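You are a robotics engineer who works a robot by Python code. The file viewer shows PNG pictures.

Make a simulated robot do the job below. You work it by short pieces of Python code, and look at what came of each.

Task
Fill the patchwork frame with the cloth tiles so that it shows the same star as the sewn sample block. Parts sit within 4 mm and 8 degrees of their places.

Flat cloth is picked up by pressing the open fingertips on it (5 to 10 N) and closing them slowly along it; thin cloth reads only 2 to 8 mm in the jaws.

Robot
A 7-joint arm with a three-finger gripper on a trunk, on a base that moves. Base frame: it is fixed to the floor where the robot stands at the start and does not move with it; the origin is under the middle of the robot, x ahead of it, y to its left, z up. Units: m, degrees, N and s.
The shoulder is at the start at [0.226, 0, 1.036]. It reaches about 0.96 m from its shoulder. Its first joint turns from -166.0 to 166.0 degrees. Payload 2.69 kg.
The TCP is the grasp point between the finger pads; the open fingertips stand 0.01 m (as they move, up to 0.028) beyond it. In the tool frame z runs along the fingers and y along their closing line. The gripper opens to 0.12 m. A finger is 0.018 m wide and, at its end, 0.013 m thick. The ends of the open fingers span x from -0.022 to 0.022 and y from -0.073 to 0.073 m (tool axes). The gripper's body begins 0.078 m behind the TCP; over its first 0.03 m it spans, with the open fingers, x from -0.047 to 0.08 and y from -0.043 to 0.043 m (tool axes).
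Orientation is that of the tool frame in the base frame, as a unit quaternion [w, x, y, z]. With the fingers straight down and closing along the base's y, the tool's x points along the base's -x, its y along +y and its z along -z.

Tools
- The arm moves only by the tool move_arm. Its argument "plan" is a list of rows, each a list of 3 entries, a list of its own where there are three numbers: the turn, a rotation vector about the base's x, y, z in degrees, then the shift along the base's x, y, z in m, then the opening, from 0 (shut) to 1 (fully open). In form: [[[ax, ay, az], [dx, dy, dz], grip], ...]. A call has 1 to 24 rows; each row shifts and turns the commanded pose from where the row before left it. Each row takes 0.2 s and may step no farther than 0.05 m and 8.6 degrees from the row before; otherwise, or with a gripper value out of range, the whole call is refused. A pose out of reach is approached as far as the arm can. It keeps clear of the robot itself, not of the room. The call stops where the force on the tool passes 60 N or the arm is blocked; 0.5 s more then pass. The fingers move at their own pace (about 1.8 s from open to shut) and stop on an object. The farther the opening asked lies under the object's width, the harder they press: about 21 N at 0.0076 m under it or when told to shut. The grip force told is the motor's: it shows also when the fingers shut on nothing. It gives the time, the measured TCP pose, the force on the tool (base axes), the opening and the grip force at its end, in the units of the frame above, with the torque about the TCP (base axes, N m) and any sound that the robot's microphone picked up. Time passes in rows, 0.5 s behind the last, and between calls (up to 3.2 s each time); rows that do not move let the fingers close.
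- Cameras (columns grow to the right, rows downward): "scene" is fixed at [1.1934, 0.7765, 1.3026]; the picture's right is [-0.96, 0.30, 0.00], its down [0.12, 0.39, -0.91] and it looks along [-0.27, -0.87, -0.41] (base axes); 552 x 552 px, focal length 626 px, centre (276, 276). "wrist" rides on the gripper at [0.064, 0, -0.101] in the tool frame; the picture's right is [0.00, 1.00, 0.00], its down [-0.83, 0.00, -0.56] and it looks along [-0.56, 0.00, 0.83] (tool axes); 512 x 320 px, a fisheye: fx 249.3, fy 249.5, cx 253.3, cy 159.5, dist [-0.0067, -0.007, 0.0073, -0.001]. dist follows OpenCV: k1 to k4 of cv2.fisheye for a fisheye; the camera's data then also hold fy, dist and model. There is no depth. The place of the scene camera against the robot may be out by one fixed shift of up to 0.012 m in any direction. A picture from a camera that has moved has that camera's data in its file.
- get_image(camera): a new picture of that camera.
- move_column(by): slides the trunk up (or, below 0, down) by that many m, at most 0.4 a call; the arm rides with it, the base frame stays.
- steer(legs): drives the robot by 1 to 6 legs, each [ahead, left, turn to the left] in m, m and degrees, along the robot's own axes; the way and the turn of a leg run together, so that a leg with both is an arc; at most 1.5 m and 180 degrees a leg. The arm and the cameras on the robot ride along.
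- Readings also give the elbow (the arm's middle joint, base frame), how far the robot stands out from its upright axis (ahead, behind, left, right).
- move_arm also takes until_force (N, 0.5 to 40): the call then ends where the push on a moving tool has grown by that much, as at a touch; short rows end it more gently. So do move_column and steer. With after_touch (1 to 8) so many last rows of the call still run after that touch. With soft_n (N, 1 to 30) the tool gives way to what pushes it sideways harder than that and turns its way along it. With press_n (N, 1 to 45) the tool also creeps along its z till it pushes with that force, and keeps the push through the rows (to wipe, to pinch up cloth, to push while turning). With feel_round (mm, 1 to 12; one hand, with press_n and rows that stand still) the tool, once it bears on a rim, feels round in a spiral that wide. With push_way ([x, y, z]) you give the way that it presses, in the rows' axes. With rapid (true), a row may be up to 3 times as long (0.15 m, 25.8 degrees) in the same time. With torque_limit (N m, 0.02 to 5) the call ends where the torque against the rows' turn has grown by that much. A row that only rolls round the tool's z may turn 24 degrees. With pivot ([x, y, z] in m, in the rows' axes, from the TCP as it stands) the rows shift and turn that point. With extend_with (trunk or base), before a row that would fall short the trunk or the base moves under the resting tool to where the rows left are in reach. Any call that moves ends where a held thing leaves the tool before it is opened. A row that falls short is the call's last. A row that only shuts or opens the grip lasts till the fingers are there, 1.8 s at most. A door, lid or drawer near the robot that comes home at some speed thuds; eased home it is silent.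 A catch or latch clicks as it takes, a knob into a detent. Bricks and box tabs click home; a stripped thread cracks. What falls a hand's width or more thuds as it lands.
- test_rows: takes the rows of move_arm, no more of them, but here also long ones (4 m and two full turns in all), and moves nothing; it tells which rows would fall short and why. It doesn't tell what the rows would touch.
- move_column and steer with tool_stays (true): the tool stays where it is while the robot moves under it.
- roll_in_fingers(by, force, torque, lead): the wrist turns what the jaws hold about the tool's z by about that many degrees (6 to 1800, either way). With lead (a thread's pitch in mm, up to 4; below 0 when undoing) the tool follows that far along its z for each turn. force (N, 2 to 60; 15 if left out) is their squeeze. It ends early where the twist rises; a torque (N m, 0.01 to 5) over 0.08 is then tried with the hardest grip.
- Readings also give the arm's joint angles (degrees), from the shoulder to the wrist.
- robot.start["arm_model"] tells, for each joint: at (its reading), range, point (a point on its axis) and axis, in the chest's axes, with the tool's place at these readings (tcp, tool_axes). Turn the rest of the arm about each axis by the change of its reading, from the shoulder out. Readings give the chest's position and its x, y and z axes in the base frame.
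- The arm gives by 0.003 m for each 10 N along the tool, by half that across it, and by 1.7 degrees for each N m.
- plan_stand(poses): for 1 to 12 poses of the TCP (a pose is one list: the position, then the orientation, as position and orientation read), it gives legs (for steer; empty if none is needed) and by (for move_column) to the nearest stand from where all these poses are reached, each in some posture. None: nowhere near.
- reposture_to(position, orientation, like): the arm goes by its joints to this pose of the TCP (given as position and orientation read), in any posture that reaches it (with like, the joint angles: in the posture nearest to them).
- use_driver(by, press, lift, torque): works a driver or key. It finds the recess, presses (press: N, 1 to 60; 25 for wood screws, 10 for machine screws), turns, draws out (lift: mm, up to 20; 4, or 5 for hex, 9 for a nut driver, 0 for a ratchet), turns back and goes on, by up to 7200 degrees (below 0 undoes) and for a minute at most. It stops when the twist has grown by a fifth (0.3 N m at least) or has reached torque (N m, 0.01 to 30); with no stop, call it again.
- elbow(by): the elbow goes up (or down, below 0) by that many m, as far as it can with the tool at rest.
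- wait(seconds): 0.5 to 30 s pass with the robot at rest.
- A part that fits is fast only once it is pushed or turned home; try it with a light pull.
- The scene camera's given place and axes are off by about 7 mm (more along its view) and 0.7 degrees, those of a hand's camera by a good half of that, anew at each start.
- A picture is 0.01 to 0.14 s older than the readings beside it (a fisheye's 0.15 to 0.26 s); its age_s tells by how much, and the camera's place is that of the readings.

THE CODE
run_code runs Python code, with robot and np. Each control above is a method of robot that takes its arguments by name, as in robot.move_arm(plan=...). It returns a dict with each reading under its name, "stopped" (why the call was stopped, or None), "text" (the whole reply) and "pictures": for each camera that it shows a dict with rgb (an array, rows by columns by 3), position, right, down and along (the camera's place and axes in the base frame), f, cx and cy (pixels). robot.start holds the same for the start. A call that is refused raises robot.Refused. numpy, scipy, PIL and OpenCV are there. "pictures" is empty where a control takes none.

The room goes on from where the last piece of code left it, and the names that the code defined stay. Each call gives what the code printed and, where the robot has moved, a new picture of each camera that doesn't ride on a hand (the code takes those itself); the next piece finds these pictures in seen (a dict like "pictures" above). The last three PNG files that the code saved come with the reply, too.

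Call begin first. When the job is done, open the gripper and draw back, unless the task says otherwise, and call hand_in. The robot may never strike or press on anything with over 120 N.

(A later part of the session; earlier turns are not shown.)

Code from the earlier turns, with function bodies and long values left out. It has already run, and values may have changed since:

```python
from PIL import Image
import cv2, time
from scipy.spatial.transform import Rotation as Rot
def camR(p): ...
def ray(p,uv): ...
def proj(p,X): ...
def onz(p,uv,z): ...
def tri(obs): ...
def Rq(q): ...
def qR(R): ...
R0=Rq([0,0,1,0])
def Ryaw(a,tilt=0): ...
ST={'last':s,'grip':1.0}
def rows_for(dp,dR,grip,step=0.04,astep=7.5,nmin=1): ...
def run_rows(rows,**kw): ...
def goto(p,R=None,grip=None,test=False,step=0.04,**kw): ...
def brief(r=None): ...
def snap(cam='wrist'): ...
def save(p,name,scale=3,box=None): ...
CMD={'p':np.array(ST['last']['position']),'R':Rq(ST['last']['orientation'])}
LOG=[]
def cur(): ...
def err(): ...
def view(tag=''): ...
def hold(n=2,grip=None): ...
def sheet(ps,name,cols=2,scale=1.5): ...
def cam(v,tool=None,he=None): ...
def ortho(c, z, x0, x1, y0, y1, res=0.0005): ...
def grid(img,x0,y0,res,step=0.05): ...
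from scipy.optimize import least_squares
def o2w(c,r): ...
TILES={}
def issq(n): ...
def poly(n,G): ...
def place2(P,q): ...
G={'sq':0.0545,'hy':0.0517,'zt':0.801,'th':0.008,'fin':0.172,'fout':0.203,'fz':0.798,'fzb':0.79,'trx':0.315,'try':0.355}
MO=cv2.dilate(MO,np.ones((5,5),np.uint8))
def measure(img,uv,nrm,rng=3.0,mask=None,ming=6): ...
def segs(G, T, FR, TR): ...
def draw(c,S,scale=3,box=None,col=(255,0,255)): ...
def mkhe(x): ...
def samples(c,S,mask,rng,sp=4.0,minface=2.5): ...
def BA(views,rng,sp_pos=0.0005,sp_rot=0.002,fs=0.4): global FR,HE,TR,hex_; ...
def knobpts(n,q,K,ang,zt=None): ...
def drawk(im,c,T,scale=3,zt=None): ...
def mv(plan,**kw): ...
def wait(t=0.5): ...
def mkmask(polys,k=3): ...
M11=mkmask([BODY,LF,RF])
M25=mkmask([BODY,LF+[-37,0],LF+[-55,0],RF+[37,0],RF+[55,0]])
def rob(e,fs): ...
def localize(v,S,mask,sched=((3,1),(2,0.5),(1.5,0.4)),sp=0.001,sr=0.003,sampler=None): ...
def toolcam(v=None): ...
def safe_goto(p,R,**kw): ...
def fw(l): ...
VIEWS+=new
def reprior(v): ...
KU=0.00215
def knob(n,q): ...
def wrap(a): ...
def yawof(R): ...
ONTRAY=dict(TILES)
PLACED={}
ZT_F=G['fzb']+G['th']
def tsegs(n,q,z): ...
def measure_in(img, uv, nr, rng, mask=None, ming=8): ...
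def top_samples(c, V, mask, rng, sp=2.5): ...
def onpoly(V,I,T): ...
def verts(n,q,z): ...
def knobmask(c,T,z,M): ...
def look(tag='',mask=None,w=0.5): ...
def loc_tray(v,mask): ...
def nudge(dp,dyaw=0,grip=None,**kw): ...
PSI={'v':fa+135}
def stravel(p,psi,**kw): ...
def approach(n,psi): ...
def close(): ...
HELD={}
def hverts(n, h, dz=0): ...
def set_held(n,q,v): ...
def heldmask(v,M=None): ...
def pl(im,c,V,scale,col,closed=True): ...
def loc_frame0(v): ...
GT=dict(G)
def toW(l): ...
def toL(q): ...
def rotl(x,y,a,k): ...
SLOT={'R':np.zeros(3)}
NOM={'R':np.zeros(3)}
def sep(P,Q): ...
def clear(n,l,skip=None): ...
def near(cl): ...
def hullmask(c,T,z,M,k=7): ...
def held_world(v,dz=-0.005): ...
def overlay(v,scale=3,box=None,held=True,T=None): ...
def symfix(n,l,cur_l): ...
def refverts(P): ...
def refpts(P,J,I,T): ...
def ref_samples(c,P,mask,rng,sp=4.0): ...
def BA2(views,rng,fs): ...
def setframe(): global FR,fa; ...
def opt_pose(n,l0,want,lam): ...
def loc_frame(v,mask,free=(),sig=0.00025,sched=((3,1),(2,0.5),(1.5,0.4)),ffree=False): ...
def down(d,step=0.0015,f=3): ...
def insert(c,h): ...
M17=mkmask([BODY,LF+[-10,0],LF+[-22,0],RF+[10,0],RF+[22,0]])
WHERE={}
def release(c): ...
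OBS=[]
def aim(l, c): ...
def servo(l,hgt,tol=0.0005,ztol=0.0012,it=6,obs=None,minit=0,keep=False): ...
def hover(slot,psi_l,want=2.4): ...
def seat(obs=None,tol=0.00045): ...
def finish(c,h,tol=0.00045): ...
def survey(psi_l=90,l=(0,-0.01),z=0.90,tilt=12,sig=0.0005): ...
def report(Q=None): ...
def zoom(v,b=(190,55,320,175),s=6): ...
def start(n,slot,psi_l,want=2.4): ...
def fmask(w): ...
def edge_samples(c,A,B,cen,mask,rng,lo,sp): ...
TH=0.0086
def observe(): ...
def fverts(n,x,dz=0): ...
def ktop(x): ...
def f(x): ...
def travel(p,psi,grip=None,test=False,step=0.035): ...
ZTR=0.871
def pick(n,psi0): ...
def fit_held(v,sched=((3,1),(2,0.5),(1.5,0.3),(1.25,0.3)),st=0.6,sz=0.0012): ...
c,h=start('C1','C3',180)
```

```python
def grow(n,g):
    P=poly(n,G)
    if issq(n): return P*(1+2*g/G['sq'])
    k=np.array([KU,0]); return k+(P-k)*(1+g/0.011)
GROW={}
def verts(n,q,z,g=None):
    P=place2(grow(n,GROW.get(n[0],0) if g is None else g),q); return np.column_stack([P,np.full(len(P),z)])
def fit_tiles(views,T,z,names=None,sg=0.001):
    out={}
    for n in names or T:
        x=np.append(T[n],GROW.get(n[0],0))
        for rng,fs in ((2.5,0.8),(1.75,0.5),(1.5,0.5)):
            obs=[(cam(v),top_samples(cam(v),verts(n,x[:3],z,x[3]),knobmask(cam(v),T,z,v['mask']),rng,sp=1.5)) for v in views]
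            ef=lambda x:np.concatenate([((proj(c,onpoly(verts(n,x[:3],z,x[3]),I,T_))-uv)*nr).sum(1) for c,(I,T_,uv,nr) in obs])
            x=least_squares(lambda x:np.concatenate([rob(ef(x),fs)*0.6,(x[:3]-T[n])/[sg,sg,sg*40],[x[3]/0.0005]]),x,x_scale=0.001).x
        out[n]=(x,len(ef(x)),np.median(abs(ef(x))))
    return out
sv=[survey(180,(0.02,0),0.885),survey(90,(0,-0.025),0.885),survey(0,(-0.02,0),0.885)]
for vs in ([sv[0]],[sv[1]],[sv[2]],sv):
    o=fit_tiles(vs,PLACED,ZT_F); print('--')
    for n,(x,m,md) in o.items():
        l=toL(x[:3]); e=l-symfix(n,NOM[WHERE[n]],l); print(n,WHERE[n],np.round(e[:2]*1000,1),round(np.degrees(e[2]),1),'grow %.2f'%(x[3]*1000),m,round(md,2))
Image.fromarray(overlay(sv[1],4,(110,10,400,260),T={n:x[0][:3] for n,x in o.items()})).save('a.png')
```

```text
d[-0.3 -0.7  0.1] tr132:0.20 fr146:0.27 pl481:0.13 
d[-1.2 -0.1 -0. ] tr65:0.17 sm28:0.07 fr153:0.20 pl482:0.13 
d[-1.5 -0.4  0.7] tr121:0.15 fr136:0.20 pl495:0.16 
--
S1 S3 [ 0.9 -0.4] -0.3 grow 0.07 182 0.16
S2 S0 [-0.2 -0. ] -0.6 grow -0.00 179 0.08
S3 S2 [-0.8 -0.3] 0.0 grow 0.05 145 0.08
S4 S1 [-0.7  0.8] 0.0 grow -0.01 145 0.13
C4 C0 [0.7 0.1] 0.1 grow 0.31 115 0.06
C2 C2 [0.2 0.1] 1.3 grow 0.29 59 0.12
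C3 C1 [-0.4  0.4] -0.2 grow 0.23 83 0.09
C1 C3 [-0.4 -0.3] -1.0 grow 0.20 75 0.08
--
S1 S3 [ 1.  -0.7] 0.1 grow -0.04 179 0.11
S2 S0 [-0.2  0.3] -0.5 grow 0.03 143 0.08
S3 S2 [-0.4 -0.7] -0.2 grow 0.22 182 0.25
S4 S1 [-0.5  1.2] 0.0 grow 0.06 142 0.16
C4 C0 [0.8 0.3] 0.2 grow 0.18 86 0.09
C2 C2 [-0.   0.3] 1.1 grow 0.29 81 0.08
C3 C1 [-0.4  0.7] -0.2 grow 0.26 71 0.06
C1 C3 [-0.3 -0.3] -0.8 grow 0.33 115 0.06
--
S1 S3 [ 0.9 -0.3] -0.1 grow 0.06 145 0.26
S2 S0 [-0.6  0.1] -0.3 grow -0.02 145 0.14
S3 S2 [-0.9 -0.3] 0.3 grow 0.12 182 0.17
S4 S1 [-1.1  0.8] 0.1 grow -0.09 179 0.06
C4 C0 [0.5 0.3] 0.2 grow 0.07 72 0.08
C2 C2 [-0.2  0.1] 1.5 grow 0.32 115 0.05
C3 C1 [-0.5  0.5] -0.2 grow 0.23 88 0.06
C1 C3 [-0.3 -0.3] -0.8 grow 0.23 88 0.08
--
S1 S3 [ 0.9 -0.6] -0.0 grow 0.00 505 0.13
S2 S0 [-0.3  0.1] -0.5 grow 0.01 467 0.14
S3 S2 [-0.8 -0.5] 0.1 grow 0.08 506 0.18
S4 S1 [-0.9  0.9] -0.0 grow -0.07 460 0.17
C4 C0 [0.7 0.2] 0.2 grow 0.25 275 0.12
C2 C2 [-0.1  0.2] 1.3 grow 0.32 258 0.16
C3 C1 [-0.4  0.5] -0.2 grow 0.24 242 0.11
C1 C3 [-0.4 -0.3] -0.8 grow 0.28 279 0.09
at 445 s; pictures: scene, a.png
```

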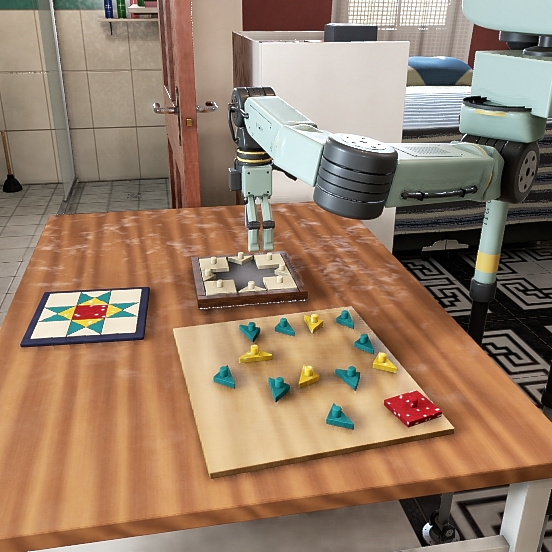

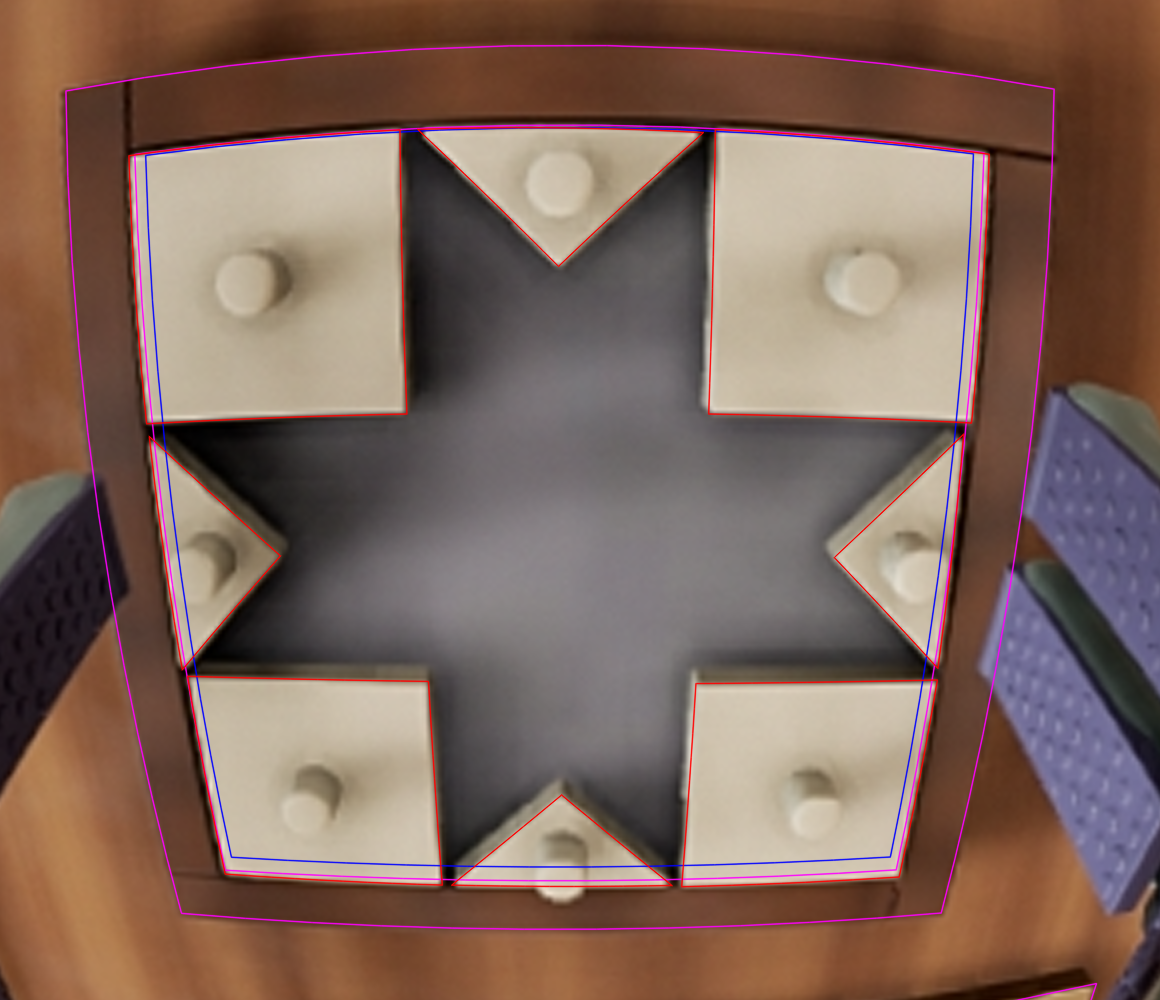

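```python
for n,(x,m,md) in o.items(): PLACED[n]=x[:3].copy()
tv=[v for v in VIEWS if v.get('tag') in ('t','touch',None)]
for v in tv: v.setdefault('mask',MO)
ot=fit_tiles(tv,TILES,G['zt'],names=['T1','T2','T3','T4','T7','Y1','Y2','Y3','R','C2','C3','S1'])
print({n:(round(x[3]*1000,2),round(md,2)) for n,(x,m,md) in ot.items()})
HY={'C':0.0542,'T':0.0537,'Y':0.0539}
GT.update(hy=0.054,sq=0.0551); KU=0.0022
def poly(n,G_):
    if issq(n): a=G_['sq']/2; return np.array([[a,-a],[a,a],[-a,a],[-a,-a]])
    h=(G_['hy'] if G_ is GT else HY[n[0]])/2; return np.array([[-h/3,-h],[2*h/3,0],[-h/3,h]])
for k in range(4):
    SLOT['Y%d'%k]=rotl(38.5,0,0,k); SLOT['Ta%d'%k]=rotl(56.8,19.45,-90,k); SLOT['Tb%d'%k]=rotl(56.8,-19.45,90,k)
    NOM['C%d'%k]=rotl(74.6,0,180,k); NOM['Y%d'%k]=rotl(37.4,0,0,k); NOM['Ta%d'%k]=rotl(56,18.6,-90,k); NOM['Tb%d'%k]=rotl(56,-18.6,90,k)
def finger_clear(l,psi_l,n):
    # least gap (mm) between the opened fingertips and the placed knobs
    k=knob(n,l); o=[]
    for P in (np.array([[9.5,-22.5],[9.5,-5],[-9.5,-5],[-9.5,-22.5]]),np.array([[22.5,5],[22.5,22.5],[-22.5,22.5],[-22.5,5]])):
        W=place2(P/1000,np.array([k[0],k[1],np.radians(psi_l)]))
        for m,q in PLACED.items():
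            km=knob(m,toL(q)); d=-cv2.pointPolygonTest(np.float32(W*1000),(float(km[0]*1000),float(km[1]*1000)),True)-5.7; o.append((round(d,1),m))
    return min(o)
def start(n,slot,psi_l,want=2.4):
    fc_=finger_clear(SLOT[slot],psi_l,n); print('finger gap',fc_); assert fc_[0]>1.0
    rel=psi_l-np.degrees(SLOT[slot][2]); psi=np.degrees(ONTRAY[n][2])+rel
    psi=(psi+30)%360-30
    pick(n,psi); vv=ST['v']; z1=zoom(vv); c,h=hover(slot,psi_l,want)
    Image.fromarray(np.vstack([z1,zoom(ST['v'])])).save('a.png'); return c,h
c,h=start('T6','Ta0',90)
```

```text
{'T1': (np.float64(-0.23), np.float64(0.11)), 'T2': (np.float64(0.02), np.float64(0.16)), 'T3': (np.float64(0.01), np.float64(0.16)), 'T4': (np.float64(-0.07), np.float64(0.12)), 'T7': (np.float64(-0.02), np.float64(0.11)), 'Y1': (np.float64(0.21), np.float64(0.15)), 'Y2': (np.float64(0.34), np.float64(0.12)), 'Y3': (np.float64(0.29), np.float64(0.12)), 'R': (np.float64(-0.15), np.float64(0.17)), 'C2': (np.float64(0.36), np.float64(0.11)), 'C3': (np.float64(0.36), np.float64(0.13)), 'S1': (np.float64(0.12), np.float64(0.08))}
finger gap (1.9, 'C4')
pick T6 psi 11.0 it1 e [ 0.4 -0.5 -0.7] 0.21 tile shift [-0.1 -0.3  0. ] w 0.0099 j7 110.0
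  held xyz [ -0.16   0.31 -34.21] rpy [  -0.06    0.03 -176.92] (yaw used -176.92) n [ 1 12  0  5] med 0.18 w 0.0099
  held xyz [ -0.14   0.31 -34.12] rpy [  -0.02    0.06 -177.14] (yaw used -177.03) n [ 2 12  0  6] med 0.27 w 0.0099
 slot Ta0 final [56.8 18.8] {'rx': 0.7, 'S2': 0.5, 'C4': 0.7} insert [53.1 17.2] -0.0 {'S2': 2.2, 'C4': 2.2}
   it2 h 13.7 e [-0.41 -0.32] da -0.40 F [0.0, 0.7, -0.8] cl {'S2': 1.6, 'C4': 2.2} | d[0.6 0.2 0.1] tr47:0.19 sm60:0.18 fr98:0.20 pl298:0.10 
  held xyz [  0.29   0.93 -31.64] rpy [   0.08   -0.09 -182.34] (yaw used -182.17) n [ 1 12  0  0 17] med 0.16 w 0.0099 j7 16.4
at 463 s; pictures: scene, a.png
```

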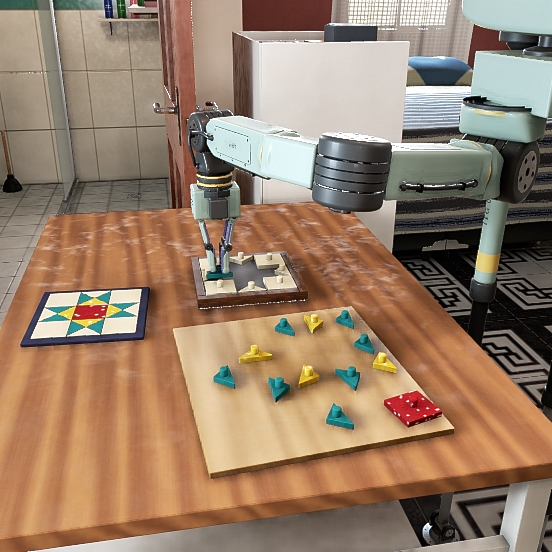

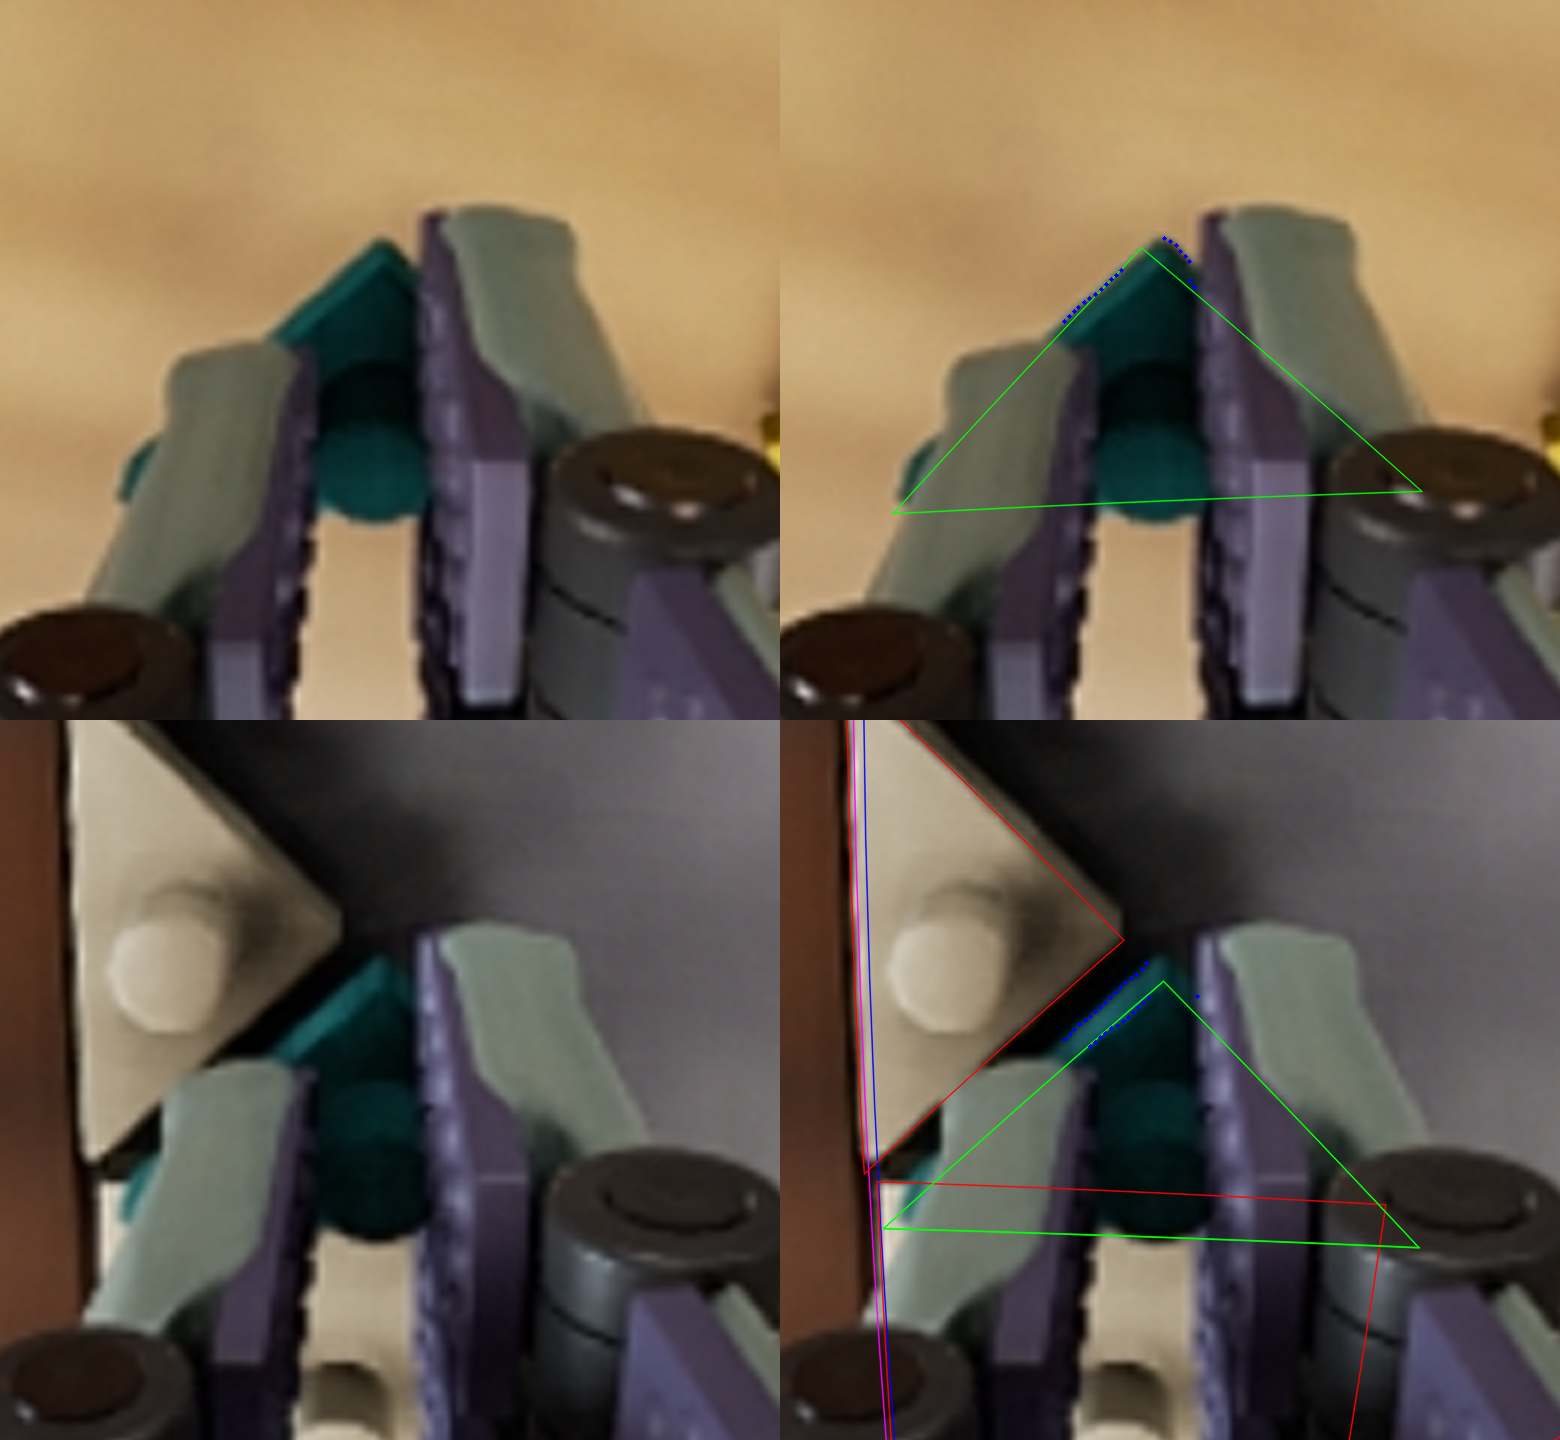

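```python
def coarse(v,c,n,h0,M):
    img=c['rgb'].astype(np.float32); img=np.sqrt(img+8)*16; best=[]
    m=len(poly(n,G)); t=np.linspace(0.06,0.94,36)
    for dz in np.arange(-0.002,0.0011,0.0005):
        for da in np.arange(-6,6.1,0.4):
            h=h0.copy(); h[2]+=dz; h[5]+=np.radians(da); X=[];E=[]
            for lv in (0,1):
                V=hverts(n,h,-TH*lv)
                for i in range(m):
                    A,B=V[i],V[(i+1)%m]
                    if lv:
                        no=(A+B)/2-V.mean(0); e=(B-A)/np.linalg.norm(B-A); no-=e*(no@e)
                        if no@(c['position']-(A+B)/2)/np.linalg.norm(no)/0.15<0.15: continue
                    X.append(A+t[:,None]*(B-A)); E.append(np.tile(B-A,(len(t),1)))
            X=np.vstack(X);E=np.vstack(E); uv=proj(c,X); tg=proj(c,X+0.01*E)-uv; tg/=np.linalg.norm(tg,axis=1,keepdims=True); nr=np.stack([-tg[:,1],tg[:,0]],1)
            ok=M[uv[:,1].round().astype(int),uv[:,0].round().astype(int)]==0; uv=uv[ok];nr=nr[ok]
            sm=lambda P:cv2.remap(img,P[None,:,0].astype(np.float32),P[None,:,1].astype(np.float32),cv2.INTER_LINEAR)[0]
            g=np.linalg.norm(sm(uv+0.7*nr)-sm(uv-0.7*nr),axis=1)
            best.append((np.sqrt(g).mean()*(1-0.03*(dz/0.001)**2-0.004*da**2),dz,da))
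    s_,dz,da=max(best); h=h0.copy(); h[2]+=dz; h[5]+=np.radians(da); return h
def fit_held(v,sched=None,st=0.5,sz=0.0006):
    n=HELD['n']; h=HELD['h'].copy(); h0=HELD['h0'].copy(); c=toolcam(v); sig=np.array([0.001,0.001,sz,np.radians(st),np.radians(st),0.1]); w=v['read']['width']
    if w<0.0105: h0[:2]=[0.0001,0.0007]; sig[:2]=[0.00025,0.0003]
    a=np.linspace(0,2*np.pi,16)
    M=fmask(w); kp=np.vstack([R0.inv().apply(np.stack([h0[0]+0.0056*np.cos(a),h0[1]+0.0056*np.sin(a),np.full(16,h0[2]+z)],1)) for z in (0.0005,0.0125)])
    cv2.fillConvexPoly(M,cv2.convexHull(np.int32(np.round(proj(c,kp)))),1)
    hc=h0.copy(); hc[5]=h[5]; h=coarse(v,c,n,hc,M); cz=h.copy()
    if abs(h[2]-h0[2])>0.0012: sig[2]=0.0015
    for rng,fs in ((1.5,0.5),(1.25,0.45)):
        V=[hverts(n,h),hverts(n,h,-TH)]; m=len(V[0]); cen=proj(c,V[0].mean(0))[0]; Lv=[];I=[];T=[];UV=[];NR=[]
        for i in range(m):
            for lv in (0,1):
                A,B=V[lv][i],V[lv][(i+1)%m]
                if lv==1:
                    no=(A+B)/2-V[1].mean(0); e=(B-A)/np.linalg.norm(B-A); no-=e*(no@e); no/=np.linalg.norm(no); dv=c['position']-(A+B)/2
                    if no@dv/np.linalg.norm(dv)<0.17: continue
                t,uv,nr=edge_samples(c,A,B,cen,M,rng,0.05 if (m==4 or i==2) else 0.065,2 if m==4 else 1.25)
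                Lv+=[lv]*len(t); I+=[i]*len(t); T.append(t); UV.append(uv); NR.append(nr)
        Lv=np.array(Lv,int);I=np.array(I,int);T=np.concatenate(T);uv=np.concatenate(UV);nr=np.concatenate(NR)
        def ef(x):
            V=np.array([hverts(n,x[:6]),hverts(n,x[:6],-TH+x[6])]); X=V[Lv,I]+T[:,None]*(V[Lv,(I+1)%m]-V[Lv,I])
            return ((proj(c,X)-uv)*nr).sum(1)+x[7]*0
        o=least_squares(lambda x:np.concatenate([rob(ef(x),fs)*0.6,(x[:6]-h0)/sig,[x[6]/0.0006,x[7]]]),np.append(h,[0,0]),x_scale=0.001); h=o.x[:6]
    hs=HELD.setdefault('hs',[]); hs.append(h.copy()); hm=np.median(hs[-7:],0)
    if len(hs)>1 and all(abs(x[5]-hm[5])>np.radians(1.5) or abs(x[2]-hm[2])>0.0012 for x in hs[-2:]): del hs[:-2]; hm=np.mean(hs,0)
    HELD['h']=hm.copy(); HELD['pts']=uv
    return 'held xyz %s yaw %.2f (coarse %.1f z %.1f, used %.2f) n %s med %.2f w %.4f'%(np.round(h[:3]*1000,2),np.degrees(h[5]),np.degrees(cz[5]),cz[2]*1000,np.degrees(hm[5]),np.bincount(I+m*Lv),np.median(abs(ef(o.x))),w)
HY.update(T=0.0534,Y=0.0542)
print(HELD['h0']); HELD['hs']=[]; t0=time.time(); print(fit_held(ST['v']),time.time()-t0); Image.fromarray(zoom(ST['v'],s=7)).save('a.png')
```

```text
[ 0.0003  0.0003 -0.0328  0.      0.     -3.1357]
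held xyz [  0.3    0.95 -32.41] yaw -183.36 (coarse -183.0 z -31.8, used -183.36) n [ 1 11  0  1 17] med 0.29 w 0.0099 0.28712987899780273
at 463 s; pictures: a.png
```

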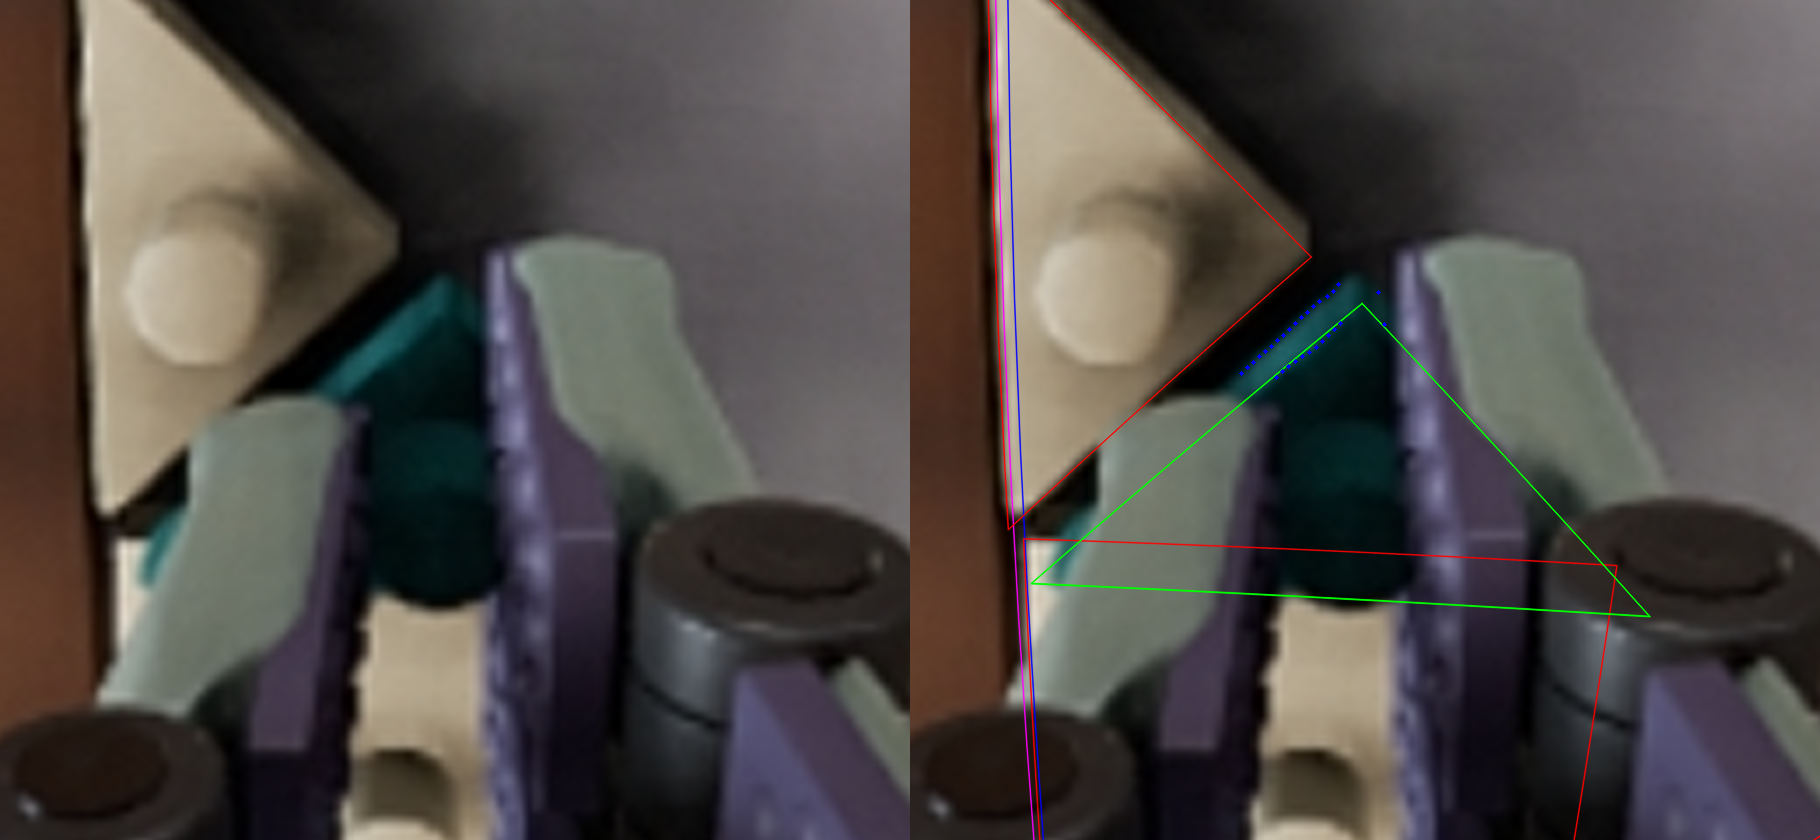

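```python
hh=HELD['h'].copy(); hh[5]=np.radians(-182.8); HELD['hs']=[hh.copy(),hh.copy(),hh.copy()]
c,h=servo(HELD['ins'],0.013,tol=0.0009,minit=1); finish(c,h)
Image.fromarray(zoom(ST['v'],(160,10,350,150),5)).save('b.png')
c,h=start('T4','Tb0',90)
```

```text
it1 h 13.0 e [-0.34 -0.29] da 0.24 F [-0.9, 0.1, -0.7] cl {'S2': 2.0, 'C4': 2.1} | d[0.5 0.2 0.1] tr47:0.20 sm60:0.17 fr98:0.20 pl299:0.09 
  down: h -0.6 F [-1.0, -0.5, 3.0] {'S2': 3.3, 'C4': 1.3} held xyz [  0.29   0.89 -32.44] yaw -181.99 (coarse -182.4 z -31.8, used -182.80) n [ 1  0  0  2 17] med 0.35 w 0.0099
   it1 h 0.4 e [-0.   -0.06] da 0.23 F [-0.4, -0.9, -0.1] cl {'rx': 0.6, 'S2': 0.5, 'C4': 0.7} | d[-0.4 -0.9  0. ] tr45:0.21 sm63:0.14 fr101:0.23 pl287:0.09 
  after d[-0.1 -1.3  0. ] tr72:0.26 sm64:0.16 fr101:0.16 pl326:0.11 {'T6': [-0.6, -0.3, 1.1]} 64
  placed T6 Ta0 off nominal [ 0.2 -0.1] 0.9 {'rx': 1.4, 'S2': 0.6, 'C4': 1.0}
finger gap (2.1, 'C4')
pick T4 psi -1.7 it2 e [-0.2 -0.7 -0.2] 0.21 tile shift [-0.2 -0.2 -0.3] w 0.01 j7 117.7
  held xyz [  0.28   0.79 -32.11] yaw -1.18 (coarse -0.7 z -31.8, used -1.18) n [10  4 18  0  0 32] med 0.19 w 0.0100
  held xyz [  0.36   0.81 -31.96] yaw -1.05 (coarse -1.2 z -31.3, used -1.11) n [10  4 36  0  0 44] med 0.14 w 0.0100
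 slot Tb0 final [ 56.8 -19.4] {'rx': 0.7, 'S1': 0.5, 'C4': 1.5, 'T6': 1.6} insert [ 53.6 -17.8] -0.1 {'rx': 3.9, 'S1': 2.2, 'C4': 2.5, 'T6': 2.2}
   it2 h 13.3 e [0.09 0.47] da 0.41 F [0.0, -0.3, 0.0] cl {'rx': 4.0, 'S1': 1.5, 'C4': 2.8, 'T6': 2.5} | d[ 1.1 -0.7 -0.3] tr35:0.18 sm63:0.11 fr111:0.29 pl354:0.08 
  held xyz [  0.36   0.81 -31.92] yaw -1.56 (coarse -1.7 z -31.8, used -1.44) n [10  3 31  0  0 44] med 0.13 w 0.0100 j7 15.8
at 494 s; pictures: scene, b.png, a.png
```

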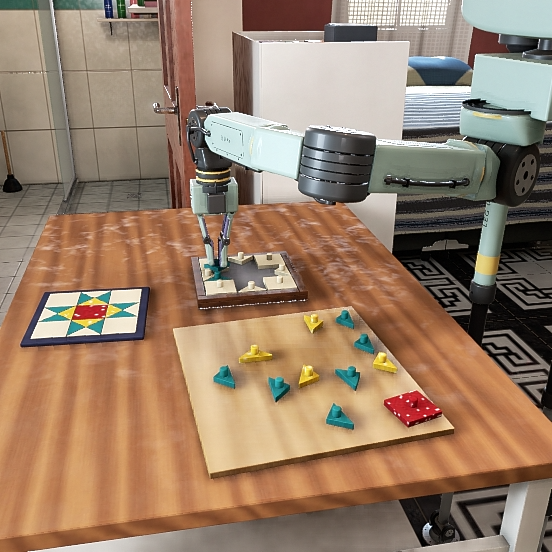

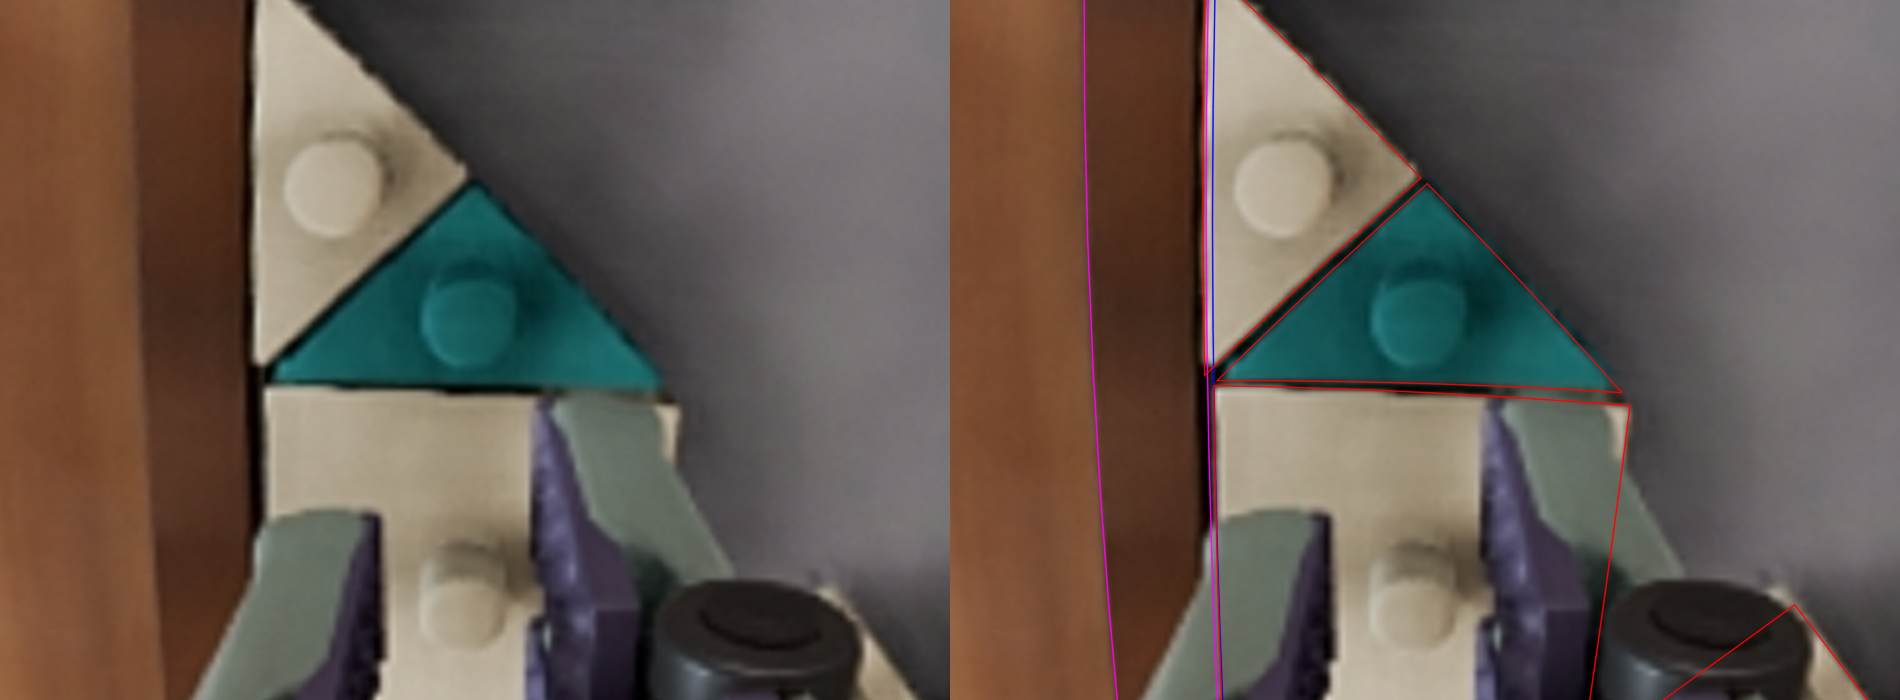

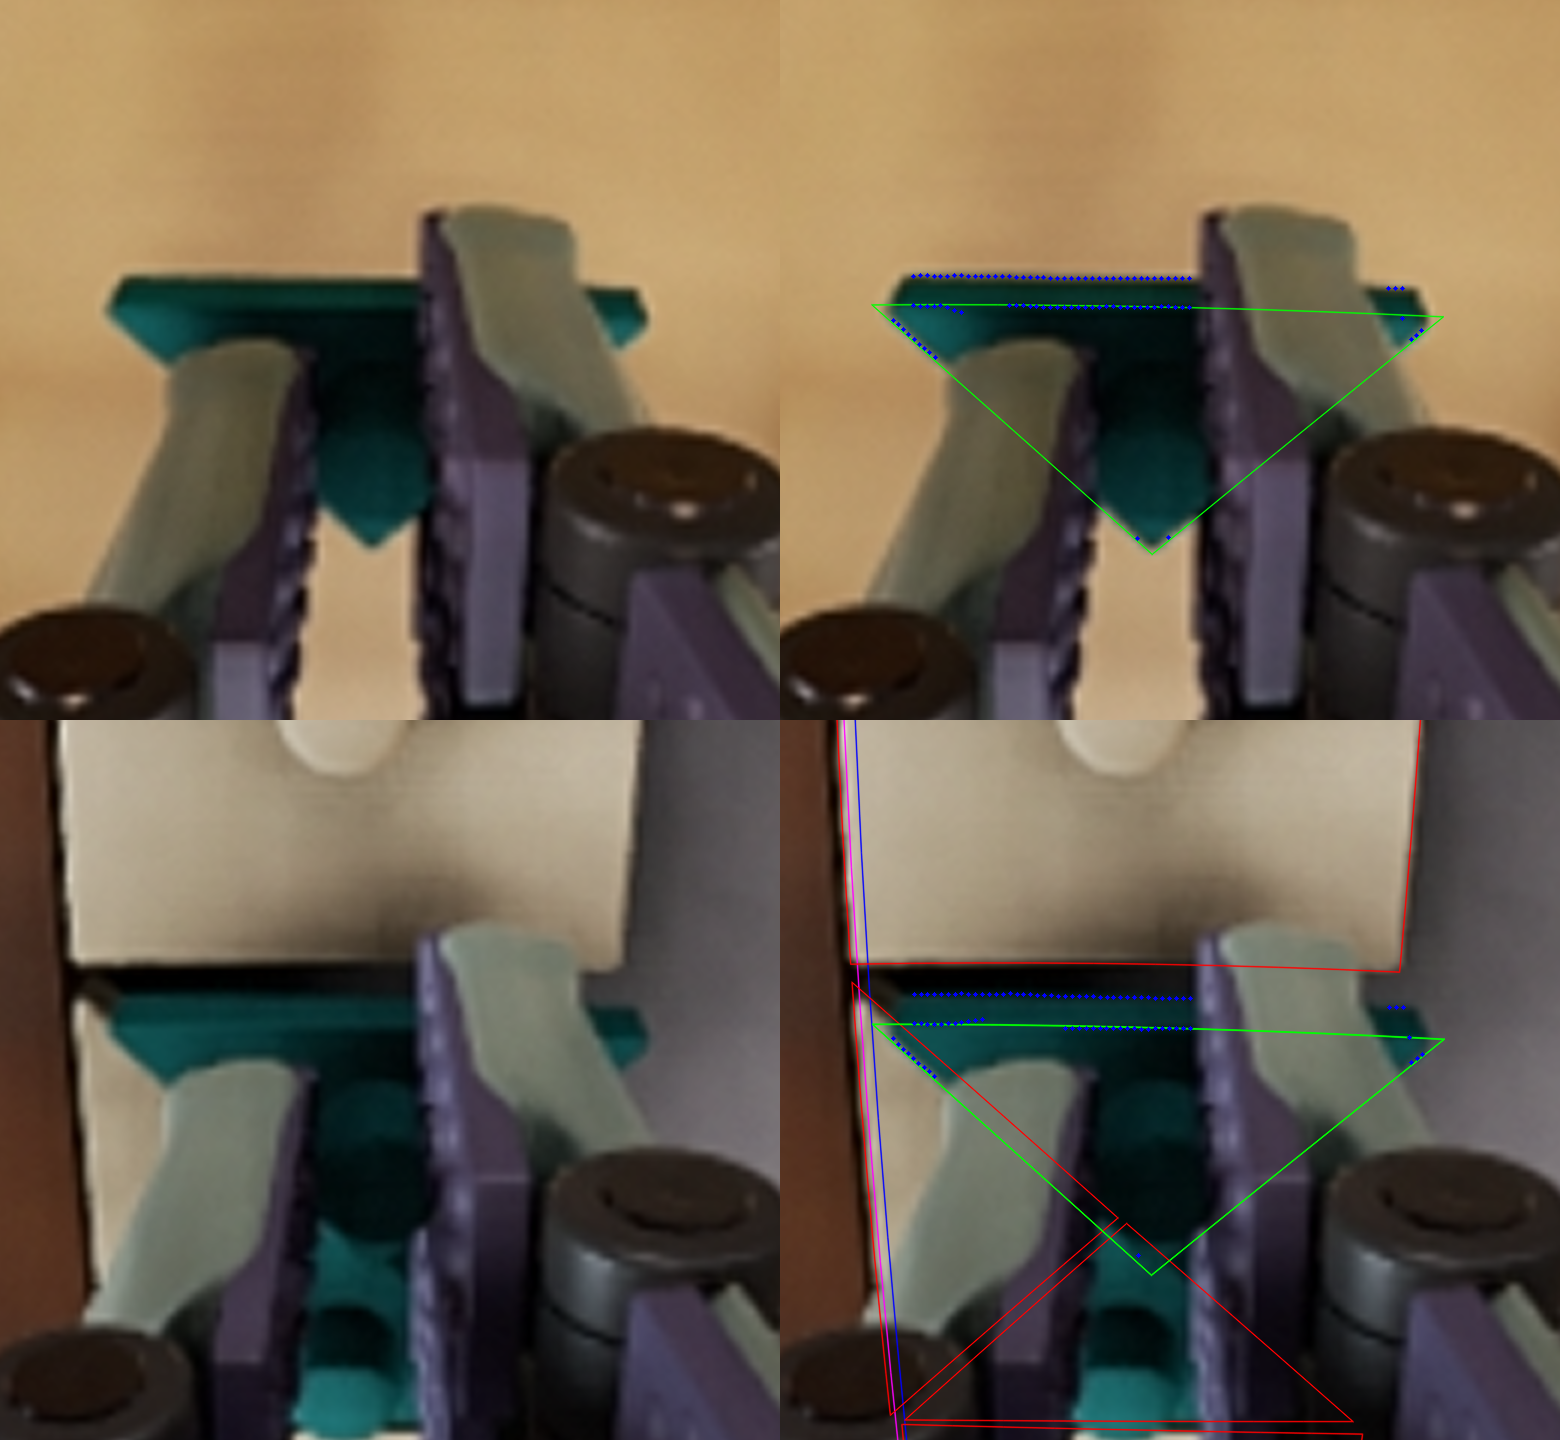

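```python
finish(c,h); i1=zoom(ST['v'],(160,10,350,150),4)
c,h=start('T2','Ta1',90); finish(c,h); i2=zoom(ST['v'],(160,10,350,150),4)
Image.fromarray(np.vstack([i1,i2])).save('b.png')
```

```text
STOPPED: stopped in row 10: the force on the tool changed by as much as was asked; the commanded po
  down: h 0.8 F [0.3, -0.5, 0.3] {'rx': 3.4, 'S1': 2.5, 'C4': 1.8, 'T6': 1.4} held xyz [  0.35   0.76 -31.78] yaw -1.15 (coarse -1.0 z -31.3, used -1.31) n [ 8  1 35  0  0 44] med 0.16 w 0.0100
   it10 h 1.0 e [-0.61 -0.4 ] da -0.07 F [1.2, 0.3, -0.6] cl {'rx': 0.1, 'S1': 1.0, 'C4': 0.8, 'T6': 1.6} | d[ 0.4 -1.  -0.3] tr33:0.22 sm61:0.11 fr115:0.32 pl353:0.09 
  after d[ 0.7 -0.9 -0.3] tr58:0.21 sm66:0.12 fr95:0.18 pl323:0.07 {'T4': [0.2, -1.3, 0.2]} 44
  placed T4 Tb0 off nominal [ 1.7 -1.7] 0.2 {'rx': -0.3, 'S1': -0.3, 'C4': 1.5, 'T6': 2.8}
finger gap (0.9, 'C3')
Traceback (most recent call last):
  File "code56", line 3, in <module>
    c,h=start('T2','Ta1',90); finish(c,h); i2=zoom(ST['v'],(160,10,350,150),4)
        ~~~~~^^^^^^^^^^^^^^^
  File "code53", line 24, in start
    fc_=finger_clear(SLOT[slot],psi_l,n); print('finger gap',fc_); assert fc_[0]>1.0
                                                                          ^^^^^^^^^^
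AssertionError
at 511 s; pictures: scene
```

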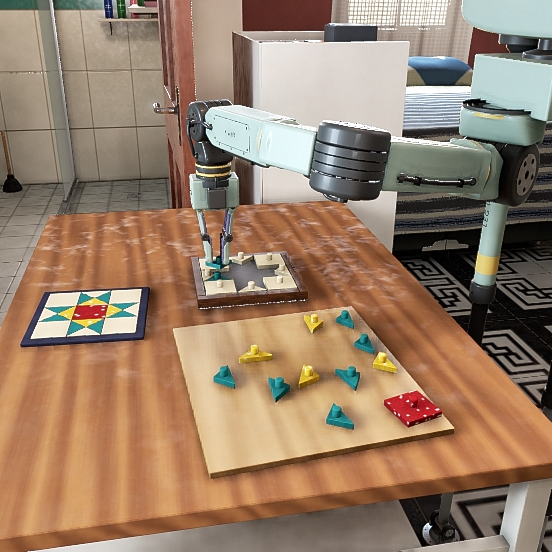

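```python
Image.fromarray(zoom(ST['v'],(160,10,350,150),5)).save('b.png')
print(fit_tiles([dict(ST['v'],mask=M17)],PLACED,ZT_F,names=['T4','T6','S1']),PLACED['T4'])
for s_,p_ in (('Ta1',78),('Tb1',180),('Tb2',12),('Ta3',258),('Tb3',0)): print(s_,finger_clear(SLOT[s_],p_,'T2'))
```

```text
{'T4': (array([ 0.9583, -0.3316,  1.447 ,  0.    ]), 88, np.float64(0.08002698788943614)), 'T6': (array([ 0.9618, -0.2924, -1.6806, -0.0001]), 13, np.float64(0.8490568185213656)), 'S1': (array([ 0.9529, -0.3676, -0.1266, -0.    ]), 122, np.float64(0.04951135819511453))} [ 0.9583 -0.3316  1.4468]
Ta1 (4.0, 'C3')
Tb1 (2.5, 'C3')
Tb2 (3.6, 'C2')
Ta3 (4.0, 'C1')
Tb3 (1.7, 'C1')
at 511 s; pictures: b.png
```

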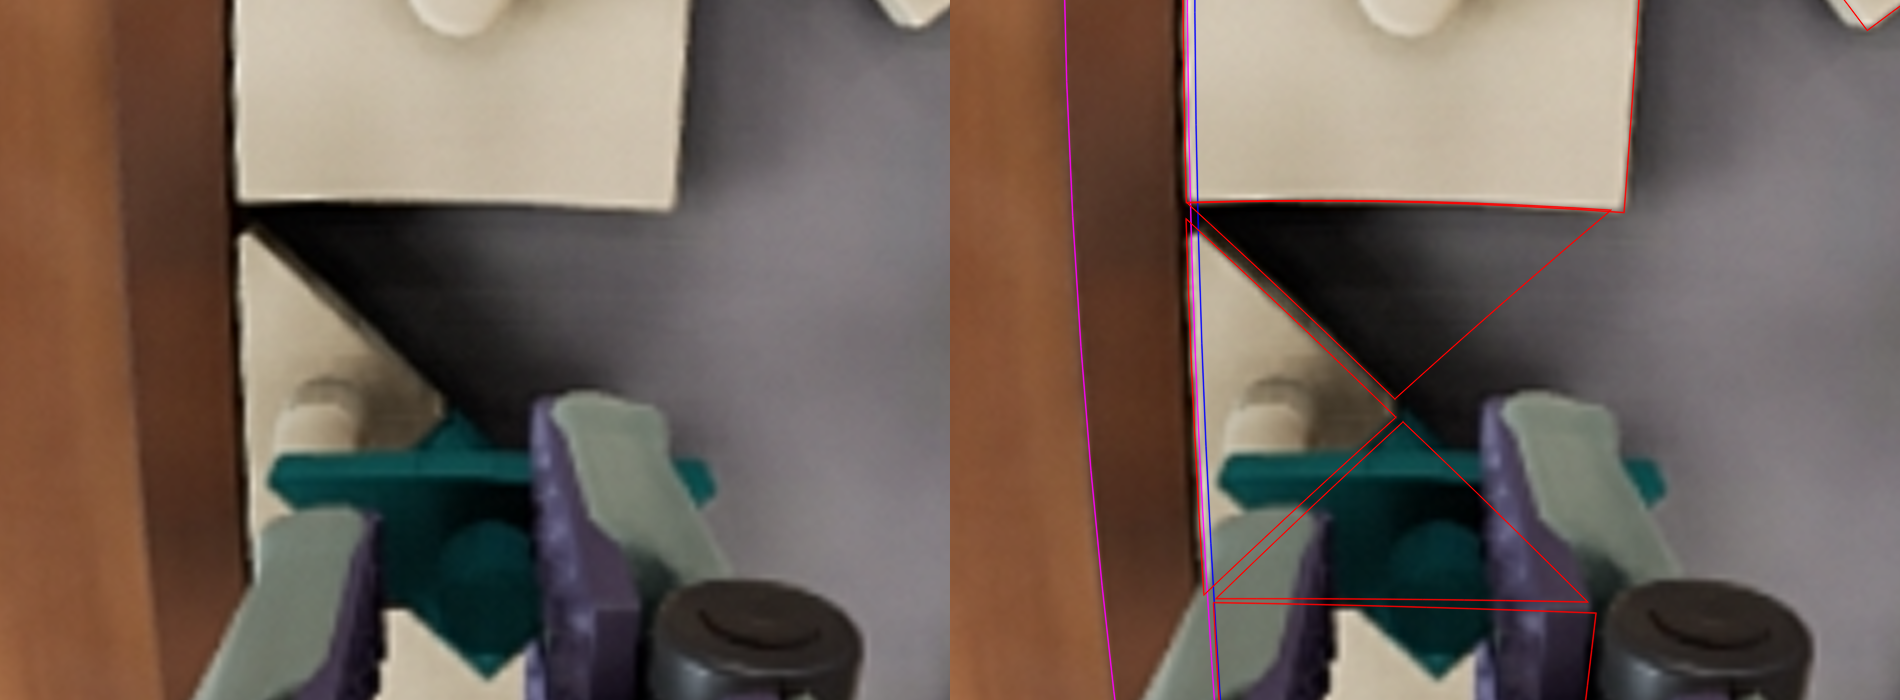

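```python
del PLACED['T4']; del WHERE['T4']
r=mv([[[0,0,0],[0,0,0],g] for g in (0.1,0.06,0.03,0.0,0.0)]); brief()
h=np.array([0.0001,0.0007,-0.032,0,0,np.radians(-1.3)]); HELD.clear(); HELD.update(n='T4',h0=h.copy(),h=h.copy())
v=look(); print(fit_held(v)); print(loc_frame(v,heldmask(v))); Image.fromarray(zoom(v)).save('a.png')
for o_ in OBS[-12:]: print(np.round(o_[0],4),np.round(o_[1],4),round(o_[3]*1000,1),o_[4])
print([(l[2]['width'],l[2]['finger_force']) for l in LOG[-18:]])
```

```text
t 513.0 p [0.9593, -0.3021, 0.8647] ypr [84.1 -0.2  0. ] F [-0.4, -0.3, -0.1] w 0.0 ff 17.7 J [-28.0, 101.0, 88.5, 106.1, 79.1, 88.6, 17.6] elb [0.8546, 0.0406, 1.1041]
held xyz [  0.11   0.74 -32.  ] yaw -0.51 (coarse -0.9 z -32.5, used -0.51) n [ 5  0 10  0  0  6] med 0.91 w 0.0000
d[ 0.8 -1.  -0.3] tr53:0.29 sm66:0.11 fr91:0.15 pl260:0.06 
[ 0.9556 -0.3255  0.8483] [ 0.9555 -0.3274  0.8477] 13.3 [0.0, -0.3, 0.0]
[ 0.9556 -0.3253  0.8356] [ 0.9562 -0.3266  0.8352] 0.8 [0.3, -0.5, 0.3]
[ 0.9583 -0.3274  0.8355] [ 0.9589 -0.3288  0.8353] 0.9 [0.5, 0.7, 0.0]
[ 0.9582 -0.3275  0.835 ] [ 0.9587 -0.3294  0.8352] -0.5 [0.9, 1.1, 2.6]
[ 0.9582 -0.3274  0.8356] [ 0.9585 -0.3295  0.8352] 0.8 [-0.2, 0.3, -0.3]
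[ 0.9582 -0.3273  0.8351] [ 0.9587 -0.3295  0.8353] 0.4 [0.2, -0.8, 0.2]
[ 0.9581 -0.3271  0.8356] [ 0.959  -0.3285  0.8352] 0.2 [0.2, -0.1, -0.5]
[ 0.958  -0.3271  0.8362] [ 0.959  -0.3284  0.8362] -0.5 [-0.5, -0.2, -0.4]
[ 0.9579 -0.3271  0.8361] [ 0.9587 -0.3293  0.8362] 0.7 [-0.2, 0.8, 0.0]
[ 0.9578 -0.3269  0.8361] [ 0.959  -0.3283  0.8362] 0.7 [0.1, 0.1, -0.7]
[ 0.9577 -0.3269  0.8361] [ 0.959  -0.3283  0.8362] 0.8 [-0.5, -0.6, -0.4]
[ 0.9576 -0.327   0.8361] [ 0.9591 -0.3282  0.8362] 1.0 [1.2, 0.3, -0.6]
[(0.01, 14.9), (0.01, 15.3), (0.01, 15.0), (0.01, 14.9), (0.01, 15.2), (0.01, 14.5), (0.01, 15.1), (0.01, 14.6), (0.01, 14.9), (0.01, 14.6), (0.01, 14.9), (0.01, 15.2), (0.01, 15.0), (0.01, 14.4), (0.0161, 0.1), (0.0161, 0.2), (0.0161, 0.0), (0.0, 17.7)]
at 514 s; pictures: scene, a.png
```

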